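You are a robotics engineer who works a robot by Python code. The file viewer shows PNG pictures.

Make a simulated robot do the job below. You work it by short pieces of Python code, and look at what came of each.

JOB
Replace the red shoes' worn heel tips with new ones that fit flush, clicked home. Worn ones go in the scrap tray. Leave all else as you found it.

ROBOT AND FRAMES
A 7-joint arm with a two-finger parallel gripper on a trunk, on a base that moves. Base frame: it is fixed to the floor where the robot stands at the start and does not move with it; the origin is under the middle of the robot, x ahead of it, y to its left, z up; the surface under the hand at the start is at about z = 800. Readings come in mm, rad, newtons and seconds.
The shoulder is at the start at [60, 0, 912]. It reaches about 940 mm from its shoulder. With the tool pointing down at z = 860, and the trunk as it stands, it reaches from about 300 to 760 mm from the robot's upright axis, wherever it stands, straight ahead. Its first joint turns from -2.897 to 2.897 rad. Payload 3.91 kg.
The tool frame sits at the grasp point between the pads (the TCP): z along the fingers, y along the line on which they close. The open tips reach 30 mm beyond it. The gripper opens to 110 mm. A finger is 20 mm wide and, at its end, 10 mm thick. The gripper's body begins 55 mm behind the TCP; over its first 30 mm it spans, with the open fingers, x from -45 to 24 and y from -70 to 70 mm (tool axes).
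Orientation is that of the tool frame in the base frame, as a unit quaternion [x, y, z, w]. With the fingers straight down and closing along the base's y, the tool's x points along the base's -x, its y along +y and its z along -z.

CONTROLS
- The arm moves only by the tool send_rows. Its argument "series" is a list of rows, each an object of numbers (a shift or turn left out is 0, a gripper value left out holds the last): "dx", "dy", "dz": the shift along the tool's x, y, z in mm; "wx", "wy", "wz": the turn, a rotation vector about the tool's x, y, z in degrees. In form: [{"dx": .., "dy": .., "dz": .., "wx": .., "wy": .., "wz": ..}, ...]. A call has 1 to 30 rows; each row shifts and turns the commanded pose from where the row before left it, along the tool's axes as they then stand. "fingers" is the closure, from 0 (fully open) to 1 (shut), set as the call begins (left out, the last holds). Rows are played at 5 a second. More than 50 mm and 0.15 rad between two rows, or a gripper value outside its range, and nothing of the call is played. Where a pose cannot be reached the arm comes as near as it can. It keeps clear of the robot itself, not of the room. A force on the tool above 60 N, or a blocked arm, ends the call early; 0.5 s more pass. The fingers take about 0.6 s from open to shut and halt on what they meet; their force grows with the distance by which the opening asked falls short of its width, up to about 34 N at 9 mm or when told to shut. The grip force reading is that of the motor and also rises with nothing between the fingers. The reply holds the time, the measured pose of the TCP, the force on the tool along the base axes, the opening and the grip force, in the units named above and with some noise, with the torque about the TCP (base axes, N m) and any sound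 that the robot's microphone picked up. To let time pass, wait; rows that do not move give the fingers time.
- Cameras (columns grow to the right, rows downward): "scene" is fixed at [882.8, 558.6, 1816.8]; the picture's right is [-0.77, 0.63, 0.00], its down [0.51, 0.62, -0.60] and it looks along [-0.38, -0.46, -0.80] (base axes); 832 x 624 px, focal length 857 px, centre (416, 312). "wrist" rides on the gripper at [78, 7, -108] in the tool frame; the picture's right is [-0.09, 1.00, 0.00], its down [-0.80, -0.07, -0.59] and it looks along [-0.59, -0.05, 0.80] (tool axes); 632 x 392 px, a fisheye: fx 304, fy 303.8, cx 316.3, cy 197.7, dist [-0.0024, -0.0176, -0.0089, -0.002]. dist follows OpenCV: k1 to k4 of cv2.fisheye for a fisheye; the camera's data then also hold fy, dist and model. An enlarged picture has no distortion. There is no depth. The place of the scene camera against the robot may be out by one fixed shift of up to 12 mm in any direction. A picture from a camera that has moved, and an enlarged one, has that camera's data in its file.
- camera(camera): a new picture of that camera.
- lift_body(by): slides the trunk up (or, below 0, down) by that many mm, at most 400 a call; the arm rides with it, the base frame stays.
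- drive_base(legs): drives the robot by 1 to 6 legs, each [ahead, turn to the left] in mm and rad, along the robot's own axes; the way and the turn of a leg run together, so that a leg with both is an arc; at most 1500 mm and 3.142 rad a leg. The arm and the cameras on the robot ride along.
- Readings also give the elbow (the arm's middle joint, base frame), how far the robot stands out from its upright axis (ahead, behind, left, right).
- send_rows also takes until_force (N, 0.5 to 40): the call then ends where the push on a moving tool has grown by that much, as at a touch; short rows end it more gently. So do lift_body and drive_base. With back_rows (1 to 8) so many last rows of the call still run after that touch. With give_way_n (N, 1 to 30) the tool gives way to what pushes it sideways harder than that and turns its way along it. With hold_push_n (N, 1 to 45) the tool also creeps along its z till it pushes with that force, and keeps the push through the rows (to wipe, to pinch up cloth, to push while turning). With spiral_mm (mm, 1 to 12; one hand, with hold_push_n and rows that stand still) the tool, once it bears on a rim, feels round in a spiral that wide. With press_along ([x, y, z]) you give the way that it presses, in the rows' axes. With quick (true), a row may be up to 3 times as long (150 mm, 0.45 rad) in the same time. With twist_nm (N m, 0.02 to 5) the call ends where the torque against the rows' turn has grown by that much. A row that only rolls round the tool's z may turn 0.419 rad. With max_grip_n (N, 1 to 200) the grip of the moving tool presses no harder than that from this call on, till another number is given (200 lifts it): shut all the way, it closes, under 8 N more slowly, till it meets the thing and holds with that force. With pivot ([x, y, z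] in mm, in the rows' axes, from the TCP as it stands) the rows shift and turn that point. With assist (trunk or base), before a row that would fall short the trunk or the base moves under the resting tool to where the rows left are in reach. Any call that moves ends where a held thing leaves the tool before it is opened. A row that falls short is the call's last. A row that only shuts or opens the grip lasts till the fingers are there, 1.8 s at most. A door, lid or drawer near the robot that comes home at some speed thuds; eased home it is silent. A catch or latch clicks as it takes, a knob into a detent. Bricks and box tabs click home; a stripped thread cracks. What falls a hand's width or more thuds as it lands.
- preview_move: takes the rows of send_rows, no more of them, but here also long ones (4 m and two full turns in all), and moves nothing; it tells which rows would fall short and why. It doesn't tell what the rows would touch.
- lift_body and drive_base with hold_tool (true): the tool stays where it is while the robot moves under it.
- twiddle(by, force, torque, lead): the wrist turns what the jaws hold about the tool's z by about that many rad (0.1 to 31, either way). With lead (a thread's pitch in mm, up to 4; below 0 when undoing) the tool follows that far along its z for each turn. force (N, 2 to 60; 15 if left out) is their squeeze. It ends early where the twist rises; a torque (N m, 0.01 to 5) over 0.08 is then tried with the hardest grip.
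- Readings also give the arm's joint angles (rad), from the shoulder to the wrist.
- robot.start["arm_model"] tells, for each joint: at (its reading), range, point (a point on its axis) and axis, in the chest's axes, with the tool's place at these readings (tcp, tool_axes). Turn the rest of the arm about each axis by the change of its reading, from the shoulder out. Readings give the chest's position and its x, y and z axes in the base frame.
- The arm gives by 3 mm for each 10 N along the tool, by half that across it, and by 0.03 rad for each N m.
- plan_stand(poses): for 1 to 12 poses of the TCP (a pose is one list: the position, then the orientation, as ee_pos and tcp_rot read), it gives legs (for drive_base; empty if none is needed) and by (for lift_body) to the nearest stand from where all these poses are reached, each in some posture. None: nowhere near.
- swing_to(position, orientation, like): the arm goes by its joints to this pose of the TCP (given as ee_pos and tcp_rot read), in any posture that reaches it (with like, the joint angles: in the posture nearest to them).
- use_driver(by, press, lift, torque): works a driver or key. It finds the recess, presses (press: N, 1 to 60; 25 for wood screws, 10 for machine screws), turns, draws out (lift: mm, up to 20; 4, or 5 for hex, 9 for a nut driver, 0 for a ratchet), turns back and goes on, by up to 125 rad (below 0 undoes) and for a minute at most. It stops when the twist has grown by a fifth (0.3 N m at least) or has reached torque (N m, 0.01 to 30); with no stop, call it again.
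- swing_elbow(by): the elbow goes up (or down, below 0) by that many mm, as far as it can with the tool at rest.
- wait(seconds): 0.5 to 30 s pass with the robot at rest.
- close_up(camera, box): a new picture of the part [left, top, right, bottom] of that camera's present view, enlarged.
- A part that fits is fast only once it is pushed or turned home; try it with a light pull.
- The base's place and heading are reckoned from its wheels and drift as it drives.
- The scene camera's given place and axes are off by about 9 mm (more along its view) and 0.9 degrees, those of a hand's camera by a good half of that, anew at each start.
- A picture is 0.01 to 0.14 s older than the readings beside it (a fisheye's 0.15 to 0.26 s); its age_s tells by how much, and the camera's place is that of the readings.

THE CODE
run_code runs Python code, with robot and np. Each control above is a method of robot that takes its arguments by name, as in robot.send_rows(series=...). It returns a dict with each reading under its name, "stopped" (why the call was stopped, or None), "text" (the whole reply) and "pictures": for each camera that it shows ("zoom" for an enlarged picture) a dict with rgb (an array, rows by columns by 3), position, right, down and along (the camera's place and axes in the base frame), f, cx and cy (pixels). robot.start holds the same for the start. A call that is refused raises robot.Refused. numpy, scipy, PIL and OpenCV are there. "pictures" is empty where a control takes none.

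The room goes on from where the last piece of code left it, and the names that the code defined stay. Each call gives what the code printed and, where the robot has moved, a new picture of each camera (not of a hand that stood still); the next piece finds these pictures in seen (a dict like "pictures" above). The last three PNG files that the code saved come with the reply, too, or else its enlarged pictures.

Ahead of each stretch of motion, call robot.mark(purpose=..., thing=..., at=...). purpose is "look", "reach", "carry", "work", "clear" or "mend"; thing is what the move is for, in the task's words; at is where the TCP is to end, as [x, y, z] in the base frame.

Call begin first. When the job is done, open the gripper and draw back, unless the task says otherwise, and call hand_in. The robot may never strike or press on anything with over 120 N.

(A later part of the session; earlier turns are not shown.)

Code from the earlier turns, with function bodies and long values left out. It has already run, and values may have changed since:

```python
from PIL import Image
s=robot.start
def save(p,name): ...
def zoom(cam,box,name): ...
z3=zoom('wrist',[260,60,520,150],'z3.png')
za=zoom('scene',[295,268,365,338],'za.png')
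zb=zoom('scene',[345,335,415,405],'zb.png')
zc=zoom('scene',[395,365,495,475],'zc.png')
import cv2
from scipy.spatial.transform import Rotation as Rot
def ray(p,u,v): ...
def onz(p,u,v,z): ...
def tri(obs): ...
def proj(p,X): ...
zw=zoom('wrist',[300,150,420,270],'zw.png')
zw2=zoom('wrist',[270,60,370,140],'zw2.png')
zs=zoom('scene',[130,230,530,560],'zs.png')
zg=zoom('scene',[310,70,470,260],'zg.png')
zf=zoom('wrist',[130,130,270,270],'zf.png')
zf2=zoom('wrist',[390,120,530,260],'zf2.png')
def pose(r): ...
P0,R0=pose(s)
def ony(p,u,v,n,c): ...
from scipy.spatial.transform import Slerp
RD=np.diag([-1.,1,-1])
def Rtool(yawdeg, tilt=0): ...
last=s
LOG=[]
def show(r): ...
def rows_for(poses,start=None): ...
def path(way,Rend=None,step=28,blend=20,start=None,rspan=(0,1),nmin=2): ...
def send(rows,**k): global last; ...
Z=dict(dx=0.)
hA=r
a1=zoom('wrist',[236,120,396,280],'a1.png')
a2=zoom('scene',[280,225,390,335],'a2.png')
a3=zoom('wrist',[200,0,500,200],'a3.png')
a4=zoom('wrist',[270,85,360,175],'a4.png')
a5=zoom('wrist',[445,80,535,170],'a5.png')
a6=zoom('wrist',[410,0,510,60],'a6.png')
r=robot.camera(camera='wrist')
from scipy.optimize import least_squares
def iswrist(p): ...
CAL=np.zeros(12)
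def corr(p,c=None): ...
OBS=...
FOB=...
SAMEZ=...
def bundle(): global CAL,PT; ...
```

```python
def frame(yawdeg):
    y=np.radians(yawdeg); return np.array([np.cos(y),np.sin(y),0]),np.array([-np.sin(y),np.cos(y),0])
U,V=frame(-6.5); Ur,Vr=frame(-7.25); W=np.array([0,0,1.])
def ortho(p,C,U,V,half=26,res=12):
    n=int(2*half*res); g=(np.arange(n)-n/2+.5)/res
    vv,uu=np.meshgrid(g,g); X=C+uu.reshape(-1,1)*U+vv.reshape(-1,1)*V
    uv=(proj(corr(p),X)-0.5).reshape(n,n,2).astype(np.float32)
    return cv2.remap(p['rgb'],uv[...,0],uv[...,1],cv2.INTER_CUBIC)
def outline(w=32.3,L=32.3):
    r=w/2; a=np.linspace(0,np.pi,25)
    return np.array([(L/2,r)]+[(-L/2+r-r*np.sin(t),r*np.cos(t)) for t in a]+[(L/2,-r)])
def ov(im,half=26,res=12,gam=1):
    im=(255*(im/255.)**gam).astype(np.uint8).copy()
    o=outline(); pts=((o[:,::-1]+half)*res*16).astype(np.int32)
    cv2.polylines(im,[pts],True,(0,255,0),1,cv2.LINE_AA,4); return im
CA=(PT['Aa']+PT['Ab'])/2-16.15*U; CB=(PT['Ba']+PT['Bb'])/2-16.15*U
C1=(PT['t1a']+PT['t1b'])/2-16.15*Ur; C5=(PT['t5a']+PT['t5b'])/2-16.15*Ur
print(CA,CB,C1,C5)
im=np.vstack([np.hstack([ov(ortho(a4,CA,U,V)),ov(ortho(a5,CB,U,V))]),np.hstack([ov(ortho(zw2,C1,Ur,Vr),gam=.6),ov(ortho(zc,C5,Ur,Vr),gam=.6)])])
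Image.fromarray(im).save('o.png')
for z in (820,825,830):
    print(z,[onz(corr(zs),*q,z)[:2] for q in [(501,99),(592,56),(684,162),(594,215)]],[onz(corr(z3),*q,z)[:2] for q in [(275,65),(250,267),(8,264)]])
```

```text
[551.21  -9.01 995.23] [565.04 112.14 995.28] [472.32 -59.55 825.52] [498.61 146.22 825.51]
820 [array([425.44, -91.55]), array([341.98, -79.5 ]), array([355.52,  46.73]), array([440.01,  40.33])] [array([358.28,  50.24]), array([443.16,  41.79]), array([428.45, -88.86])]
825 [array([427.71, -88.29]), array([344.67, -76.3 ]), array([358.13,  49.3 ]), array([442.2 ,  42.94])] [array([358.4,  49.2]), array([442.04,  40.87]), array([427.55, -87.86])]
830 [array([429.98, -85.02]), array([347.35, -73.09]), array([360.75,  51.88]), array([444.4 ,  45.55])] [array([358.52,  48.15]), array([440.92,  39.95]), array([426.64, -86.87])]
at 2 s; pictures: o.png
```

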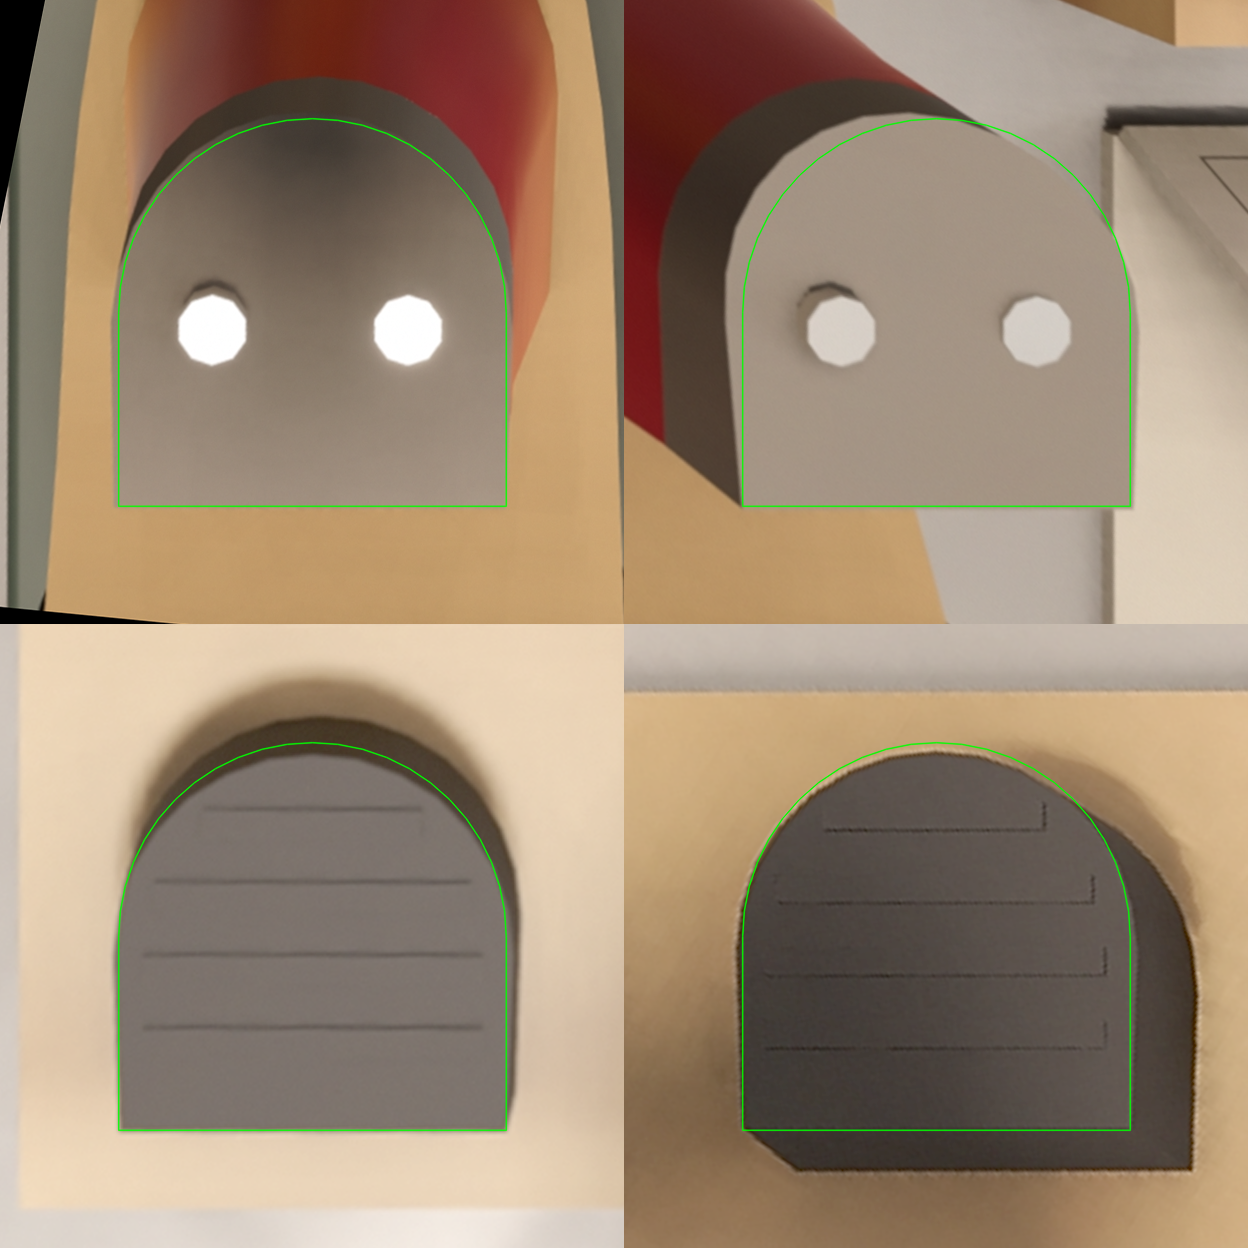

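```python
GA=CA+2.5*U; GA[2]=1016.3
robot.mark(purpose='reach',thing='worn heel tip of the first red shoe',at=GA.tolist())
print(GA)
r=send(rows_for(path([GA+[0,0,14],GA],Rtool(-6.5),step=10,blend=10))+[Z],width=48)
gA0=r
b1=zoom('wrist',[246,110,386,250],'b1.png')
b2=zoom('scene',[290,255,370,335],'b2.png')
```

```text
[ 553.69   -9.29 1016.3 ]
t 3.4 P [ 552.6  -10.7 1017.2] ypr [-6.54  0.    0.  ] F [-1.0, 0.5, -1.1] M [0.0, -0.01, -0.01] w 48.3 g 0.0 stop None
at 3 s; pictures: scene, wrist, b1.png, b2.png
```

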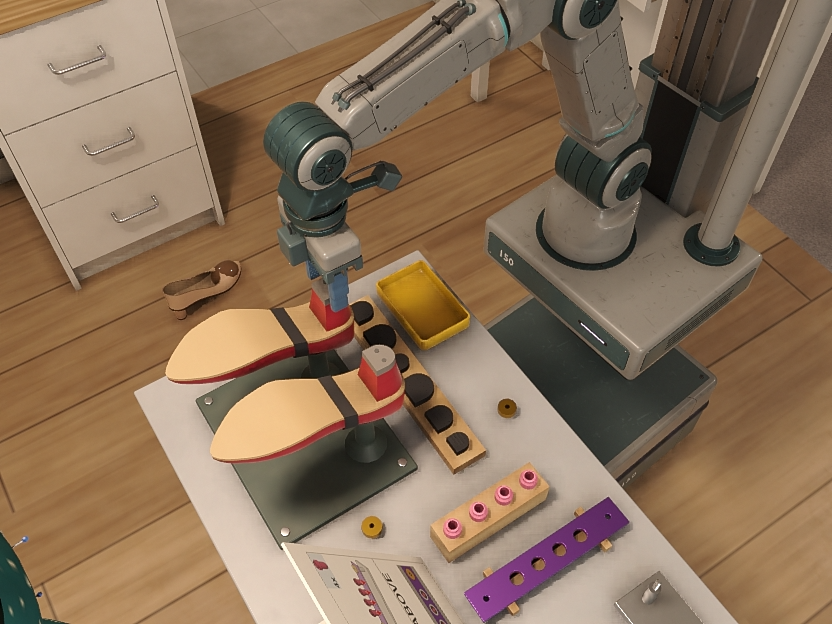

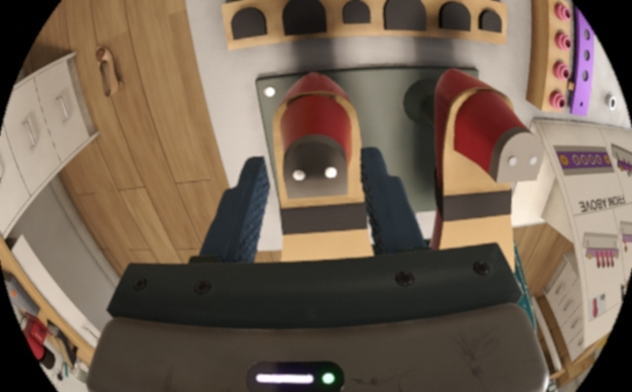

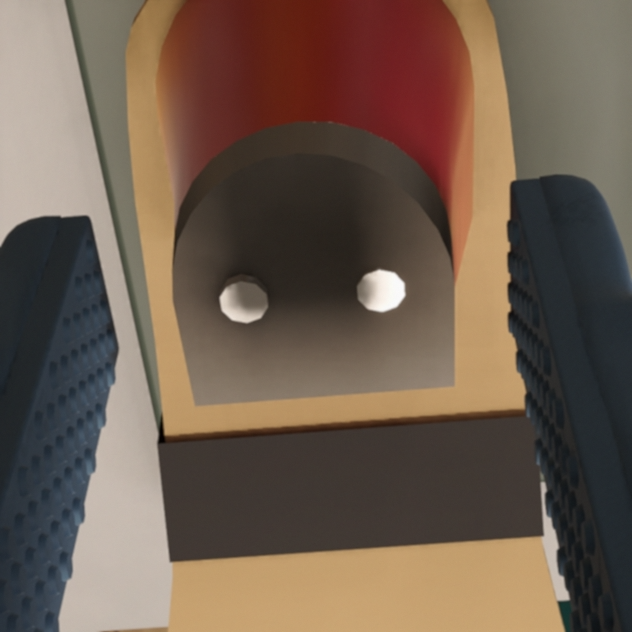

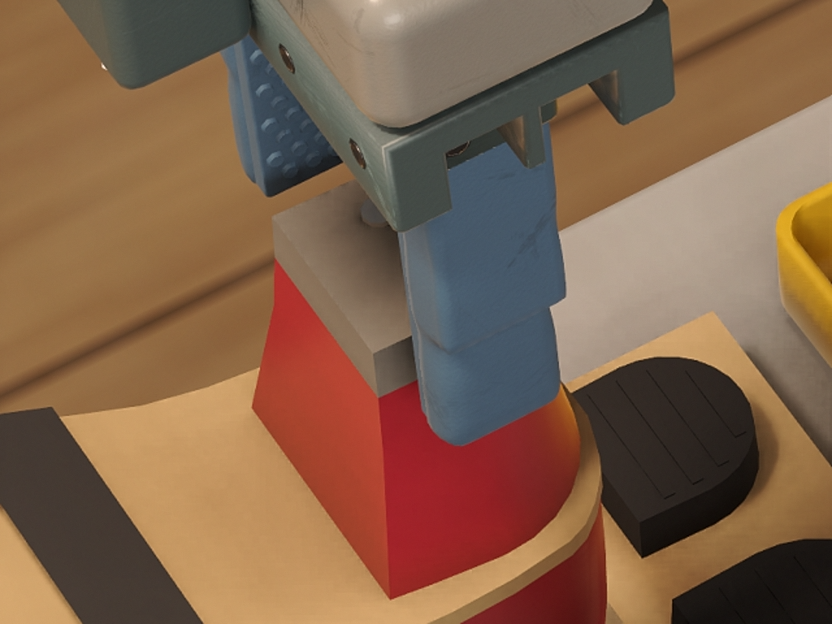

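```python
w0=s['pictures']['wrist']
def camM(p): return np.stack([p['right'],p['down'],p['along']],1)
for r_ in (s,hA,gA0):
    P,R=pose(r_); 
    if 'wrist' in r_['pictures']:
        w=r_['pictures']['wrist']; print(R.T@(w['position']-P), Rot.from_matrix(R.T@camM(w)).as_rotvec(degrees=True), r_['chest position'], r_['robot x, y, heading'])
TC=R0.T@(w0['position']-P0); RC=R0.T@camM(w0)
def tcp_of(p):
    R=camM(p)@RC.T; R=Rot.from_matrix(R).as_matrix(); return p['position']-R@TC,R
for p in (z3,zf,a1,a6,b1,seen['wrist'],robot.camera(camera='wrist')['pictures']['wrist']):
    P,R=tcp_of(p); print(P,Rot.from_matrix(R@RD).as_euler('ZYX',degrees=True))
for n,uv in [('Aa',(195,406)),('Ab',(454,386)),('An1',(243.5,301)),('An2',(381.5,291))]:
    print(n,proj(corr(b1),PT[n]),uv,onz(corr(b1),*uv,PT[n][2])-PT[n])
print(gA0['text'])
```

```text
[  77.5    6.9 -107.8] [-27.62 -30.2   91.54] [1.0, 0.5, 912.2] [-1.5, 0.3, -0.003]
[ 449.2  -32.1 1052.4] [0. 0. 0.]
[ 449.2  -32.1 1052.4] [0. 0. 0.]
[ 558.68  -10.56 1049.11] [-6.4  -0.23 -0.  ]
[ 558.68  -10.56 1049.11] [-6.4  -0.23 -0.  ]
[ 551.89   -9.51 1017.12] [-6.42 -0.09 -0.04]
[ 551.89   -9.51 1017.12] [-6.42 -0.09 -0.04]
[ 551.89   -9.51 1017.12] [-6.42 -0.09 -0.04]
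Aa [[190.3  420.57]] (195, 406) [-2.1   1.21  0.  ]
Ab [[449.09 401.04]] (454, 386) [-2.17  0.96  0.  ]
An1 [[237.96 317.09]] (243.5, 301) [-2.06  1.22  0.  ]
An2 [[374.75 306.66]] (381.5, 291) [-1.97  1.19  0.  ]
clock: 3.4
ee_pos: [552.6, -10.7, 1017.2]
tcp_rot: [0.057, 0.998, 0.0, 0.0]
wrist_force: [-1.0, 0.5, -1.1]
moment: [0.0, -0.01, -0.01]
grip_width: 48.3
grip_force: 0.0
joint angles: [-0.014, 0.284, -0.044, 1.522, 0.012, 1.332, 0.08]
elbow: [202.6, 0.2, 1269.2]
joints allow a turn about the tool's z of: [3.142, -3.316]
trunk travel left (down, up): [-357.0, 253.0]
robot x, y, heading: [-1.5, 0.3, -0.003]
stands out: [599.0, 250.0, 258.0, 258.0]
chest position: [1.1, 0.5, 912.2]
chest axes: [[1.0, 0.0, -0.0001], [0.0, 1.0, -0.0001], [0.0001, 0.0001, 1.0]]
at 3 s; pictures: none, as the robot has not moved
```

```python
am=s['arm_model']
def fk(r):
    q=np.array(r['joint angles'])-np.array(am['at']); P=np.array(am['tcp'],float); R=np.array(am['tool_axes']).T
    for i in range(6,-1,-1):
        a=np.array(am['axis'][i]); a=a/np.linalg.norm(a); Q=Rot.from_rotvec(a*q[i]).as_matrix(); o=np.array(am['point'][i]); P=o+Q@(P-o); R=Q@R
    C=np.array(r['chest axes']).T
    return np.array(r['chest position'])+C@P,C@R
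for r_ in (s,hA,gA0):
    P,R=fk(r_); print(P,Rot.from_matrix(R@RD).as_euler('ZYX',degrees=True),r_['ee_pos'])
```

```text
[ 450.2   -32.31 1051.75] [-0.12  0.01 -0.02] [449.2, -32.1, 1052.4]
[ 559.61  -10.18 1047.46] [-6.43 -0.28  0.09] [559.5, -10.3, 1045.9]
[ 553.61   -9.83 1016.84] [-6.37 -0.23 -0.02] [552.6, -10.7, 1017.2]
at 3 s; pictures: none, as the robot has not moved
```

```python
TC=np.array([77.7,6.9,-107.9]); RC=Rot.from_matrix(RC).as_matrix()
ST={}   # station -> prior pose
def station(name,r,pics,cmd=None):
    est=[pose(r),tcp_of(pics[0])]; f=fk(r); est.append((f[0]-[0.9,0,-0.3],f[1]))
    if cmd is not None: est.append(cmd)
    P=np.mean([e[0] for e in est],0); R=Rot.from_matrix([e[1] for e in est]).mean().as_matrix()
    ST[name]=(P,R)
    for p in pics: p['st']=name
    return P,R
station('s',s,[z3,zw,zw2,zf,zf2]); station('hA',hA,[a1,a3,a4,a5,a6]); station('gA',gA0,[b1])
STF=dict(ST)
def corr(p,c=None,st=None):
    c=CAL if c is None else c; st=STF if st is None else st
    q=dict(p)
    if iswrist(p):
        k=c[:6]
        if 'st' in p: P,R=st[p['st']]; pos=P+R@TC; M=R@RC
        else: pos=p['position']; M=camM(p)
    else: k=c[6:12]; pos=p['position']; M=camM(p)
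    q['position']=pos+M@k[:3]; q['right'],q['down'],q['along']=(M@Rot.from_rotvec(k[3:],degrees=True).as_matrix()).T; return q
FOB=[(zf,'s',110,1,-1,395,169),(zf,'s',110,-1,-1,434,279),(zf2,'s',110,1,1,105,168),(zf2,'s',110,-1,1,92,272),
(a1,'hA',56.2,1,-1,88,150),(a1,'hA',56.2,-1,-1,117,266),(a1,'hA',56.2,1,1,516,115),(a2,'hA',56.2,-1,-1,231,225),(zg,'s',110,-1,-1,282,423),
(b1,'gA',48.2,1,-1,89,216),(b1,'gA',48.2,-1,-1,119,348),(b1,'gA',48.2,1,1,511,182),(b2,'gA',48.2,-1,-1,269,197)]
for n,uv in [('Aa',(195,406)),('Ab',(454,386)),('An1',(243.5,301)),('An2',(381.5,291))]: OBS[n].append((b1,*uv))
def sig(p,X):
    k=p['f']/np.linalg.norm(X-p['position'])
    return np.hypot(1.0,0.12*k)
def bundle(verbose=True):
    global CAL,PT,STF,FG
    for k in ST: STF.setdefault(k,ST[k])
    names=list(OBS); X0=np.array([PT[n] if n in PT else tri([(corr(p),u,v) for p,u,v in OBS[n]])[0] for n in names]); sn=list(ST); m=15+6*len(sn)
    def sts(x): return {k:(ST[k][0]+d[:3],Rot.from_rotvec(d[3:],degrees=True).as_matrix()@ST[k][1]) for k,d in zip(sn,x[15:m].reshape(-1,6))}
    lab=[]
    def res(x):
        c=x[:12]; g=x[12:15]; X=dict(zip(names,x[m:].reshape(-1,3))); o=[]; st=sts(x); cache={}; lab.clear()
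        def cc(p):
            if id(p) not in cache: cache[id(p)]=corr(p,c,st)
            return cache[id(p)]
        for n in names:
            for p,u,v in OBS[n]: o+=list((proj(cc(p),X[n])[0]-(u,v))/sig(p,X[n])); lab.extend([(n,u,v)]*2)
        for p,k,w,sx,sy,u,v in FOB:
            P,R=st[k]; Y=P+R@np.array([sx*(10+g[0]),sy*(w/2+g[1]),30+g[2]])
            o+=list((proj(cc(p),Y)[0]-(u,v))/sig(p,Y)/1.5); lab.extend([(k,u,v)]*2)
        for grp in SAMEZ:
            zz=np.array([X[n][2] for n in grp]); o+=list((zz-zz.mean())/0.15); lab.extend(grp)
        o+=list(c/np.array([3,3,3,.35,.35,.35,6,6,9,.55,.55,.55]))+list(g/np.array([.7,1,.3])); lab.extend(['cal']*15)
        o+=list((x[15:m].reshape(-1,6)/[.5,.5,.5,.08,.08,.08]).ravel()); lab.extend(np.repeat(sn,6))
        return np.array(o)
    f=least_squares(res,np.r_[CAL,0,0,0,np.zeros(m-15),X0.ravel()],loss='soft_l1',f_scale=2,max_nfev=25)
    sd=np.sqrt(np.diag(np.linalg.inv(f.jac.T@f.jac)))
    CAL=f.x[:12]; FG=f.x[12:15]; PT=dict(zip(names,f.x[m:].reshape(-1,3))); STF=sts(f.x)
    print('cal',f.x[:15],'\nsd',sd[:15],'rms',np.sqrt(np.mean(f.fun**2)),[(lab[i],round(f.fun[i],1)) for i in np.argsort(-np.abs(f.fun))[:4]])
    for k in sn: print(k,STF[k][0],STF[k][0]-ST[k][0],Rot.from_matrix(STF[k][1]@RD).as_euler('ZYX',degrees=True))
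    for a,b in [('Aa','Ab'),('Ba','Bb'),('t1a','t1b'),('t5a','t5b'),('rack0','rack1'),('Aa','Ba'),('t1a','t5a')]:
        d=PT[b]-PT[a]; print(a,b,(PT[a]+PT[b])/2,round(np.linalg.norm(d),2),round(np.degrees(np.arctan2(-d[0],d[1])),2))
bundle()
P,R=STF['gA']; print('front mid in tool',R.T@((PT['Aa']+PT['Ab'])/2-P), PT['Ba_'])
```

```text
cal [ 2.61 -2.68 -2.82  0.29 -0.43  0.13  4.75 -4.23  3.03 -0.3  -0.07  0.12
 -0.45  0.98  0.01] 
sd [0.47 0.54 0.74 0.18 0.16 0.11 2.67 2.46 4.45 0.14 0.14 0.15 0.11 0.19
 0.3 ] rms 0.4131925832936661 [(('hA', 231, 225), np.float64(2.2)), ('cal', np.float64(-1.2)), (np.str_('hA'), np.float64(-1.1)), (('t6a', 423, 413), np.float64(-1.0))]
s [ 449.51  -32.27 1052.42] [ 0.21 -0.1   0.17] [-0.06 -0.02 -0.02]
hA [ 558.49  -10.15 1047.29] [-0.54  0.2  -0.26] [-6.46 -0.17  0.02]
gA [ 552.8   -10.12 1017.2 ] [ 0.33 -0.1   0.08] [-6.44 -0.1  -0.02]
Aa Ab [566.25 -10.68 995.47] 32.07 -6.3
Ba Bb [579.32 108.9  995.46] 31.9 -6.1
t1a t1b [487.98 -61.35 827.27] 32.2 -7.01
t5a t5b [512.99 142.76 827.27] 31.83 -6.84
rack0 rack1 [463.87  66.94 816.6 ] 300.38 -6.95
Aa Ba [571.06  33.21 995.46] 120.38 -6.26
t1a t5a [498.56  24.82 827.25] 205.82 -7.0
front mid in tool [-13.39   0.96  21.76] [577.78  92.63 984.47]
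at 3 s; pictures: none, as the robot has not moved
```

```python
r=send([dict(dx=-0.5,dy=0.9,dz=1.0)],width=39)
r=send([Z,Z,Z],fingers=1)
gA1=r
c1=zoom('wrist',[246,110,386,250],'c1.png')
if 27<r['grip_width']<35:
    robot.mark(purpose='work',thing='worn heel tip of the first red shoe (pull it off)',at=[553.3,-9.3,1046])
    r=send([dict(dz=-d) for d in (1,2,2,2,2,2,3,4,5,5,2)]+[Z])
    pA=r
    c2=zoom('wrist',[246,90,386,230],'c2.png')
    c3=zoom('scene',[280,235,380,335],'c3.png')
```

```text
t 4.2 P [ 554.1   -9.  1017.2] ypr [-6.54 -0.11  0.01] F [-0.3, -0.1, -0.3] M [-0.03, 0.0, 0.0] w 39.1 g 0.0 stop None
t 5.6 P [ 553.6   -9.1 1017.1] ypr [-6.54 -0.11  0.12] F [0.2, 0.9, 0.0] M [0.01, -0.04, 0.03] w 32.0 g 34.3 stop None
    mean force: [-0.03, 0.73, -0.01]
t 8.2 P [ 554.1   -8.5 1043.5] ypr [-6.42  0.01  0.11] F [-0.3, -0.7, -0.2] M [0.02, 0.03, 0.03] w 32.0 g 34.4 stop None
    heard: pop
at 8 s; pictures: scene, wrist, c1.png, c2.png, c3.png
```

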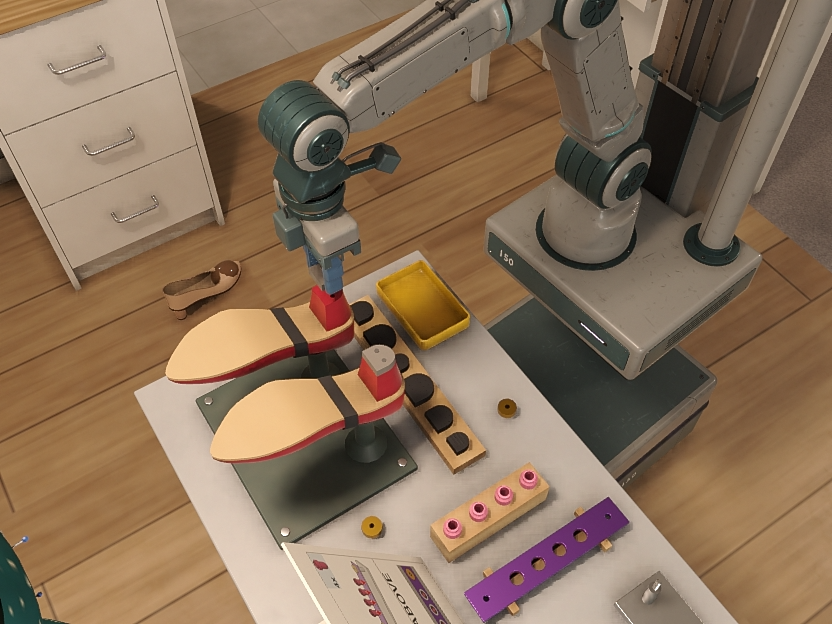

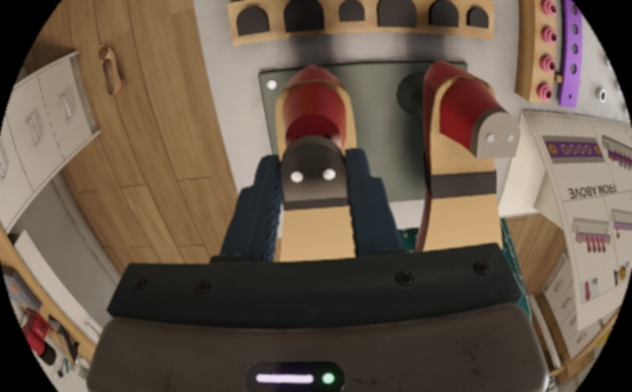

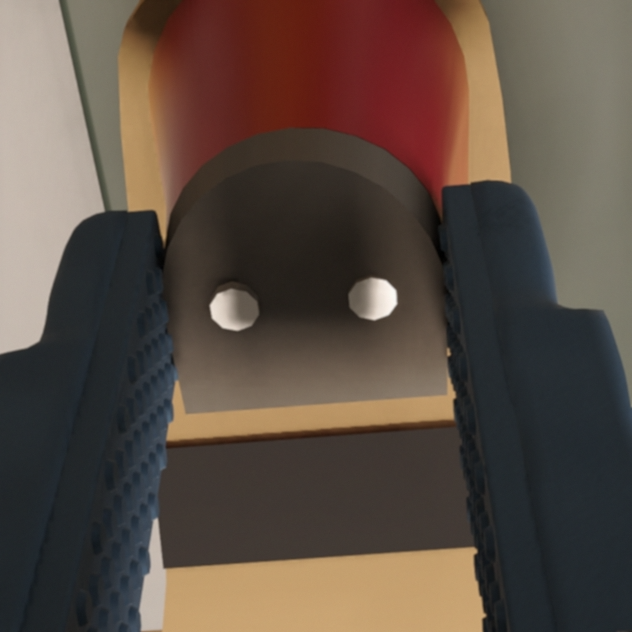

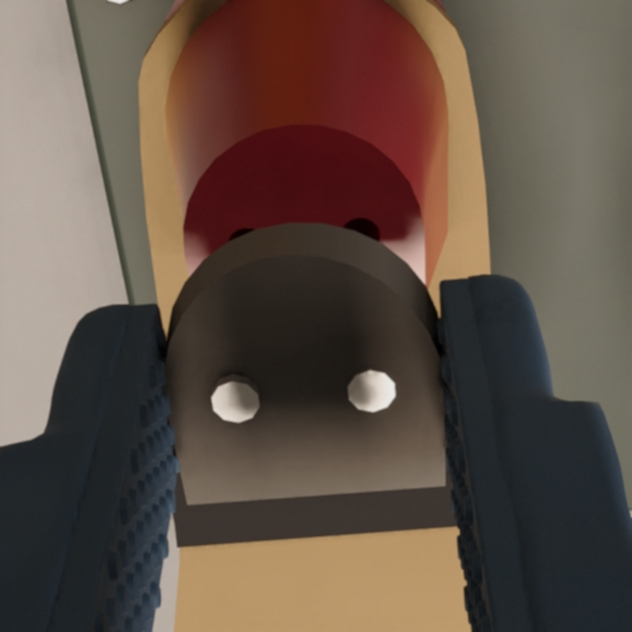

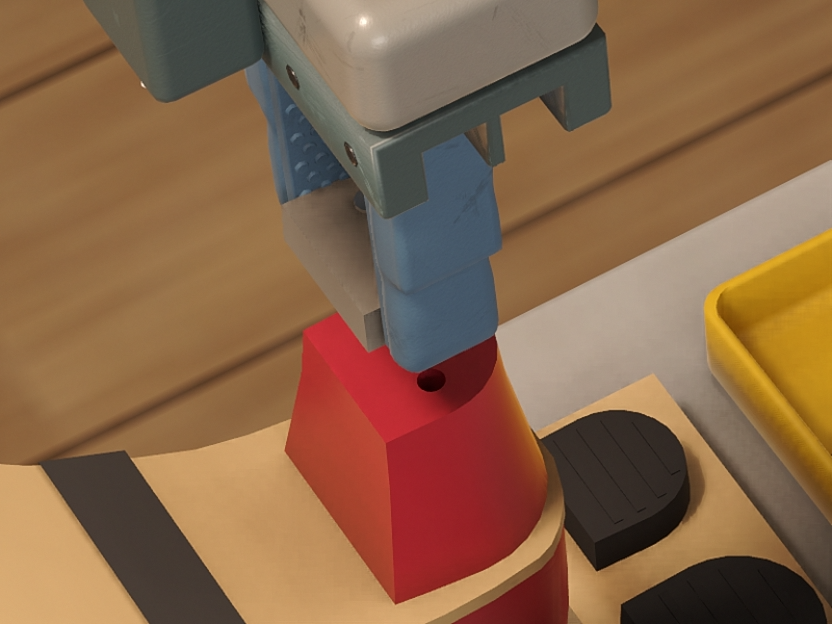

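```python
def est(r=None,cam=True):
    r=last if r is None else r
    f=fk(r); e=[pose(r),(f[0]-[0.9,0,-0.3],f[1])]
    if cam: e.append(tcp_of(robot.camera(camera='wrist')['pictures']['wrist']))
    return np.mean([x[0] for x in e],0),Rot.from_matrix([x[1] for x in e]).mean().as_matrix()
st=est(); print(st[0])
TA=np.array([391,-48,846.])
robot.mark(purpose='carry',thing='worn heel tip to the scrap tray',at=TA.tolist())
rows=rows_for(path([[400,-46,1046],[391,-48,862]],Rtool(-7.0),step=42,blend=110,start=st),st)
print(len(rows),robot.preview_move(series=rows)['text'])
r=send(rows)
r=send([dict(dz=4)]*5,until_force=2.5)
d1=zoom('wrist',[216,60,416,260],'d1.png')
d2=zoom('scene',[295,268,365,338],'d2.png')
```

```text
[ 554.15   -9.04 1044.91]
12 every row is in reach
t 10.9 P [389.6 -47.8 862.3] ypr [-6.88  0.09 -0.35] F [0.3, -0.1, -0.3] M [-0.02, 0.02, 0.0] w 32.0 g 33.8 stop None
t 12.7 P [390.  -49.2 845.9] ypr [-6.88  0.09 -0.35] F [0.5, -0.2, 1.1] M [-0.01, 0.04, 0.0] w 32.0 g 34.3 stop stopped in row 5: the force on the tool changed by as much as was asked; the commanded pose now lies on the row's line, as far along as the tool got
    stopped in row 5: the force on the tool changed by as much as was asked; the commanded pose now lies on the row's line, as far along as the tool got
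at 13 s; pictures: scene, wrist, d1.png, d2.png
```

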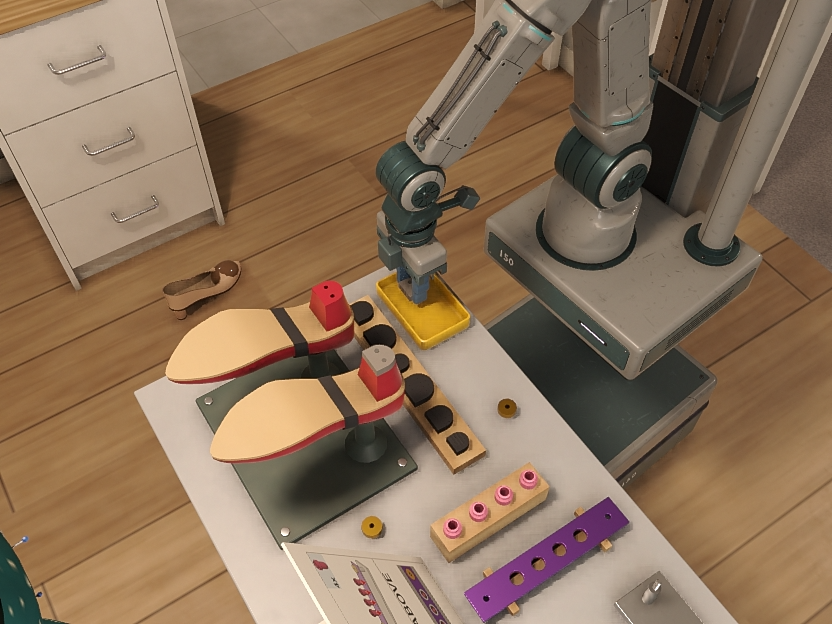

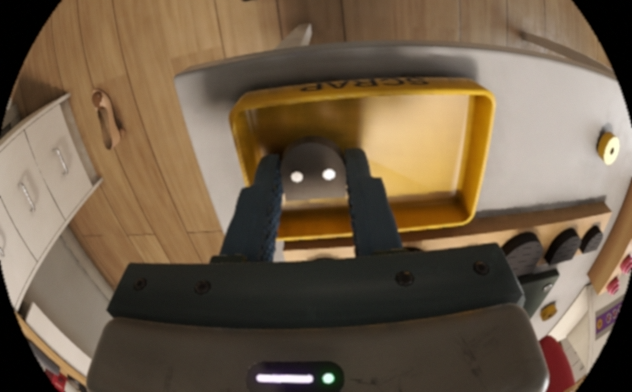

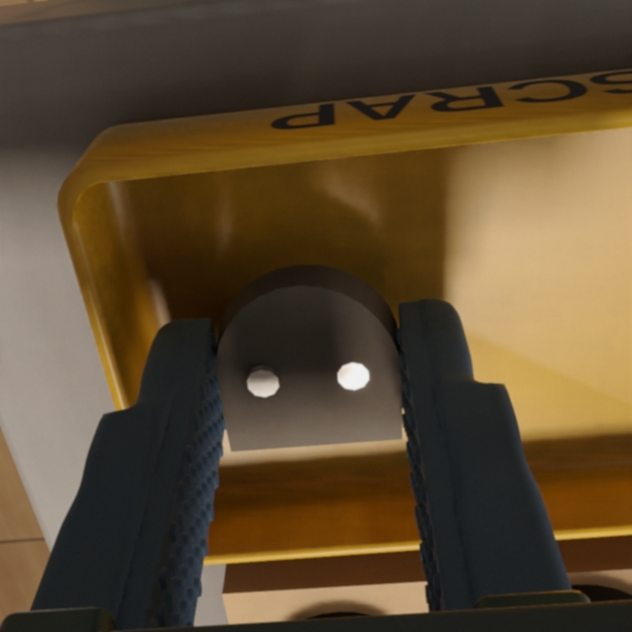

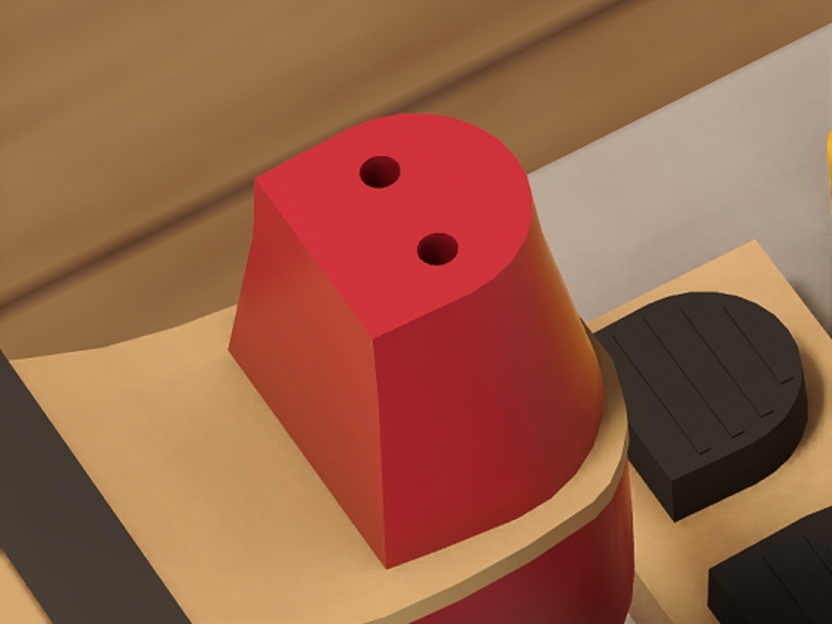

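```python
Ur,Vr=frame(-6.95); U,V=frame(-6.27)
F1=(PT['t1a']+PT['t1b'])/2
G1=F1-13*Ur; G1[2]=F1[2]+21.2
print(G1)
robot.mark(purpose='clear',thing='worn heel tip in the scrap tray',at=[391,-48,880])
r=send([Z],width=40)
st=est()
robot.mark(purpose='reach',thing='new medium heel tip (first in the rack)',at=G1.tolist())
r=send(rows_for(path([[st[0][0],st[0][1],888],[G1[0],G1[1],888],G1+[0,0,16]],Rtool(-6.95),step=28,blend=25,start=st),st)+[Z])
h1=r
e1=zoom('wrist',[246,100,386,240],'e1.png')
e2=zoom('scene',[330,250,450,350],'e2.png')
```

```text
[475.08 -59.77 848.47]
t 13.2 P [390.  -49.1 845.7] ypr [-6.88  0.09 -0.35] F [-0.3, -0.3, 0.3] M [0.01, -0.01, 0.0] w 40.1 g 0.1 stop None
    mean force: [-0.56, -0.01, 0.16]
t 15.3 P [474.2 -58.4 865.3] ypr [-6.88 -0.23  0.01] F [0.1, 0.9, 0.8] M [0.01, 0.0, 0.03] w 40.1 g 0.0 stop None
at 15 s; pictures: scene, wrist, e1.png, e2.png
```

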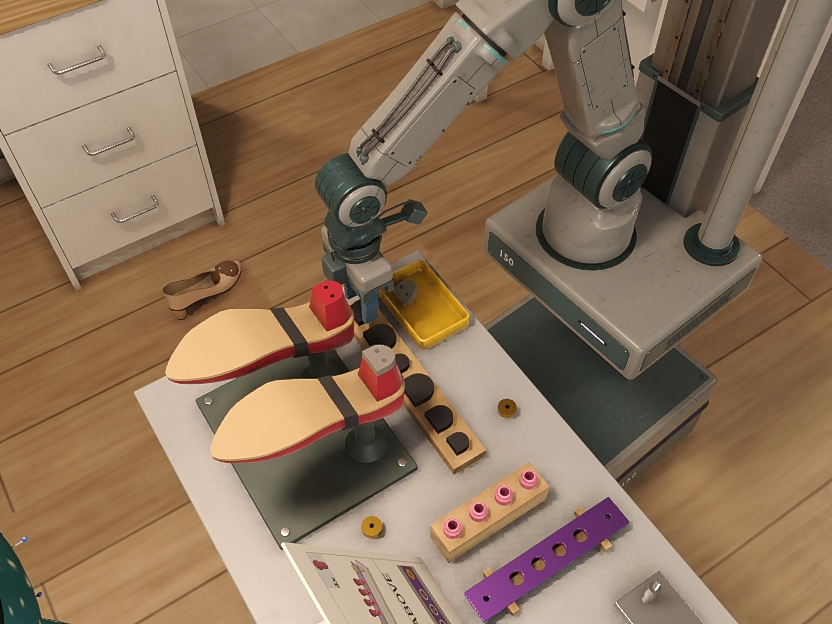

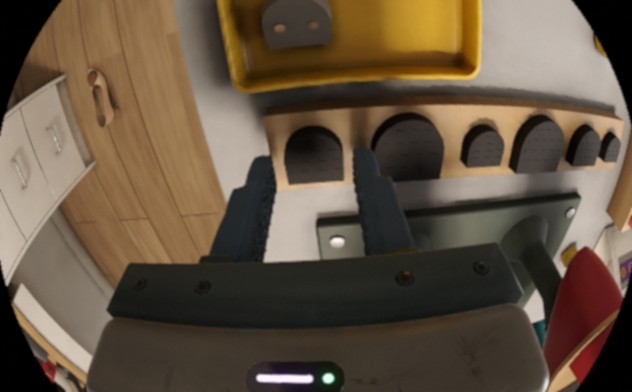

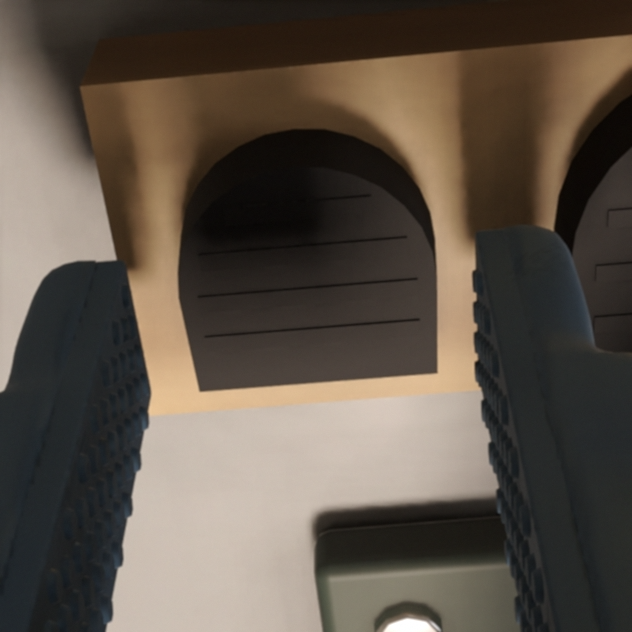

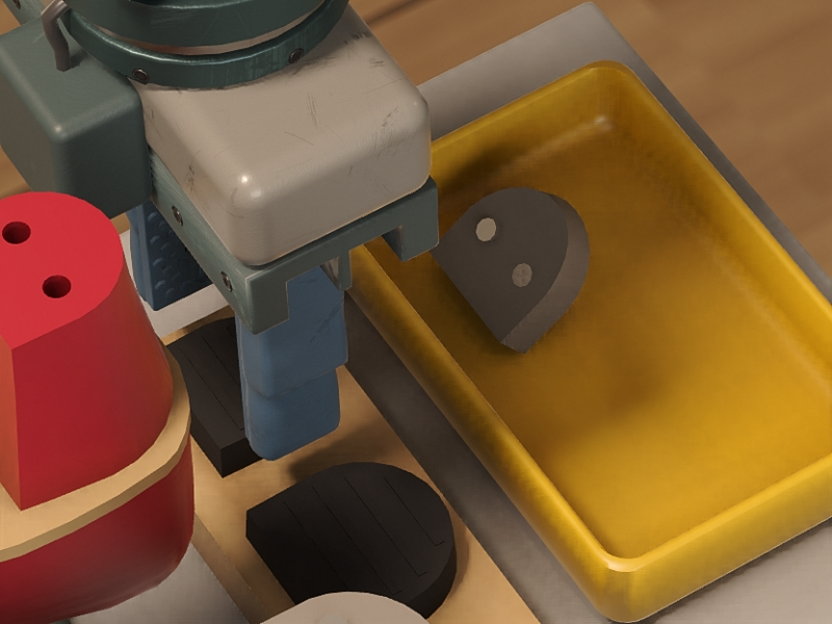

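```python
station('h1',h1,[e1]); station('gA1',gA1,[c1])
OBS['t1a'].append((e1,200,391)); OBS['t1b'].append((e1,437,373)); OBS['rack0'].append((e1,81,86))
for n,uv in [('Aa',(185,414)),('Ab',(446,394)),('An1',(234,309)),('An2',(373,299))]: OBS[n].append((c1,*uv))
FOB+=[(e1,'h1',40.1,1,-1,124,261),(e1,'h1',40.1,1,1,475,231),(e2,'h1',40.1,-1,-1,154,311)]
bundle()
def intool(k,a,b):
    P,R=STF[k]; d=R.T@(PT[b]-PT[a]); print(k,'front mid in tool',R.T@((PT[a]+PT[b])/2-P),'angle',np.degrees(np.arctan2(-d[0],d[1])))
intool('gA1','Aa','Ab'); intool('h1','t1a','t1b')
for uv in [(256,179),(373,338),(380,171.5),(437.5,249)]: print(onz(corr(d2),*uv,PT['Ba_'][2]))
```

```text
cal [ 2.33 -3.07 -2.57  0.16 -0.34  0.16  5.27 -5.28  5.14 -0.36 -0.11  0.15
 -0.44  0.92  0.  ] 
sd [0.41 0.46 0.63 0.15 0.14 0.1  2.31 2.21 3.34 0.12 0.12 0.14 0.1  0.15
 0.3 ] rms 0.42045953005475045 [(('hA', 231, 225), np.float64(2.1)), (('h1', 154, 311), np.float64(1.2)), (np.str_('s'), np.float64(1.1)), (('t6a', 423, 413), np.float64(-1.0))]
s [ 449.83  -32.17 1052.34] [0.53 0.   0.09] [-0.05 -0.05 -0.03]
hA [ 558.56  -10.11 1047.4 ] [-0.47  0.24 -0.15] [-6.47 -0.16  0.04]
gA [ 552.92  -10.03 1017.41] [ 0.45 -0.01  0.29] [-6.45 -0.11 -0.02]
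h1 [474.31 -59.27 864.89] [-0.41 -0.34 -0.08] [-6.92 -0.19  0.11]
gA1 [ 552.97   -8.99 1016.02] [-0.03  0.1  -0.14] [-6.45 -0.1   0.08]
Aa Ab [566.31 -10.59 995.74] 32.01 -6.34
Ba Bb [579.38 108.79 995.77] 31.86 -6.11
t1a t1b [488.65 -60.84 828.19] 31.96 -7.01
t5a t5b [513.51 142.69 828.18] 31.76 -6.83
rack0 rack1 [464.57  67.1  817.52] 299.53 -6.93
Aa Ba [571.11  33.23 995.75] 120.17 -6.28
t1a t5a [499.16  25.11 828.17] 205.14 -6.98
gA1 front mid in tool [-13.4   -0.12  20.31] angle -0.11515509196607751
h1 front mid in tool [-14.3    0.11  36.75] angle 0.09009346031583014
[564.75 -26.93 984.82]
[568.29   5.56 984.82]
[550.78 -17.13 984.82]
[552.58  -1.19 984.82]
at 15 s; pictures: none, as the robot has not moved
```

```python
r=send([dict(dx=-0.9*f,dy=0.1*f,dz=15.3*f) for f in (0.2,0.35,0.3,0.15)]+[Z])
r=send([Z,Z],fingers=1)
g1=r
f1=zoom('wrist',[246,110,386,250],'f1.png')
```

```text
t 16.4 P [474.9 -60.4 846.5] ypr [-6.88 -0.11  0.01] F [1.2, 0.0, -0.7] M [0.0, 0.01, 0.01] w 40.1 g 0.1 stop None
t 17.2 P [475.3 -59.9 846.5] ypr [-6.88 -0.11  0.01] F [-0.4, -0.6, 0.4] M [0.0, 0.01, 0.02] w 32.3 g 34.0 stop None
    mean force: [0.23, -0.05, 0.08]
at 17 s; pictures: scene, wrist, f1.png
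```

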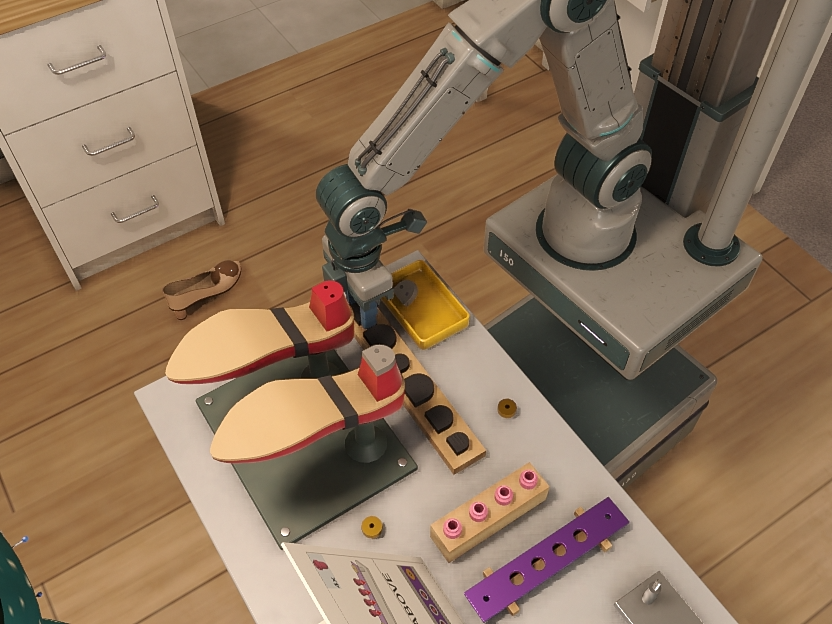

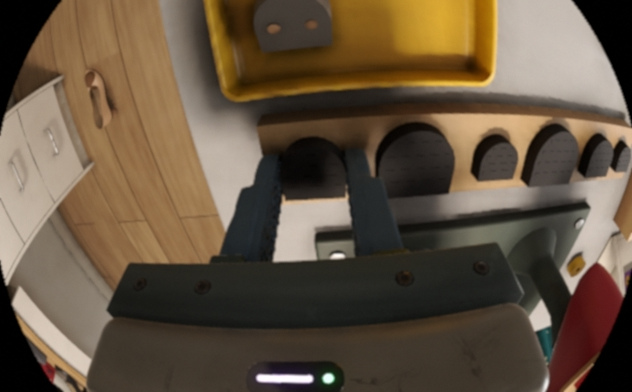

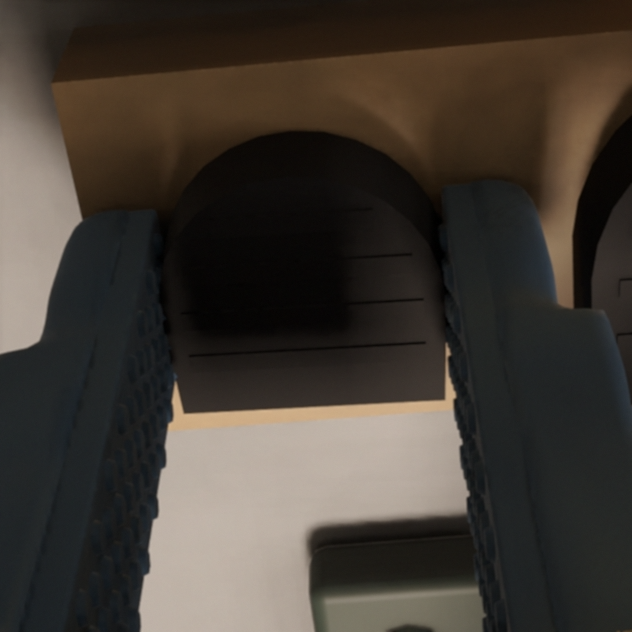

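```python
st=est(); print(st[0])
SA=STF['gA1'][0].copy()
robot.mark(purpose='carry',thing='new heel tip to the first red shoe',at=SA.tolist())
ps=[(st[0]+[0,0,d],st[1]) for d in (2,6,13)]
ps+=path([[st[0][0],st[0][1],1050],[SA[0],SA[1],1050],[SA[0],SA[1],1033]],Rtool(-4.8),step=38,blend=45,start=ps[-1],rspan=(0.15,0.85))[1:]
r=send(rows_for(ps,st)+[Z])
iA=r
g1a=zoom('wrist',[246,110,386,250],'g1a.png')
g1b=zoom('scene',[285,250,370,335],'g1b.png')
g1c=zoom('wrist',[450,90,550,190],'g1c.png')
```

```text
[475.16 -59.22 847.44]
t 20.1 P [ 552.7   -8.4 1033.6] ypr [-4.81  0.13  0.34] F [-0.5, -0.2, -0.3] M [0.02, -0.02, -0.01] w 32.3 g 34.0 stop None
at 20 s; pictures: scene, wrist, g1a.png, g1b.png, g1c.png
```

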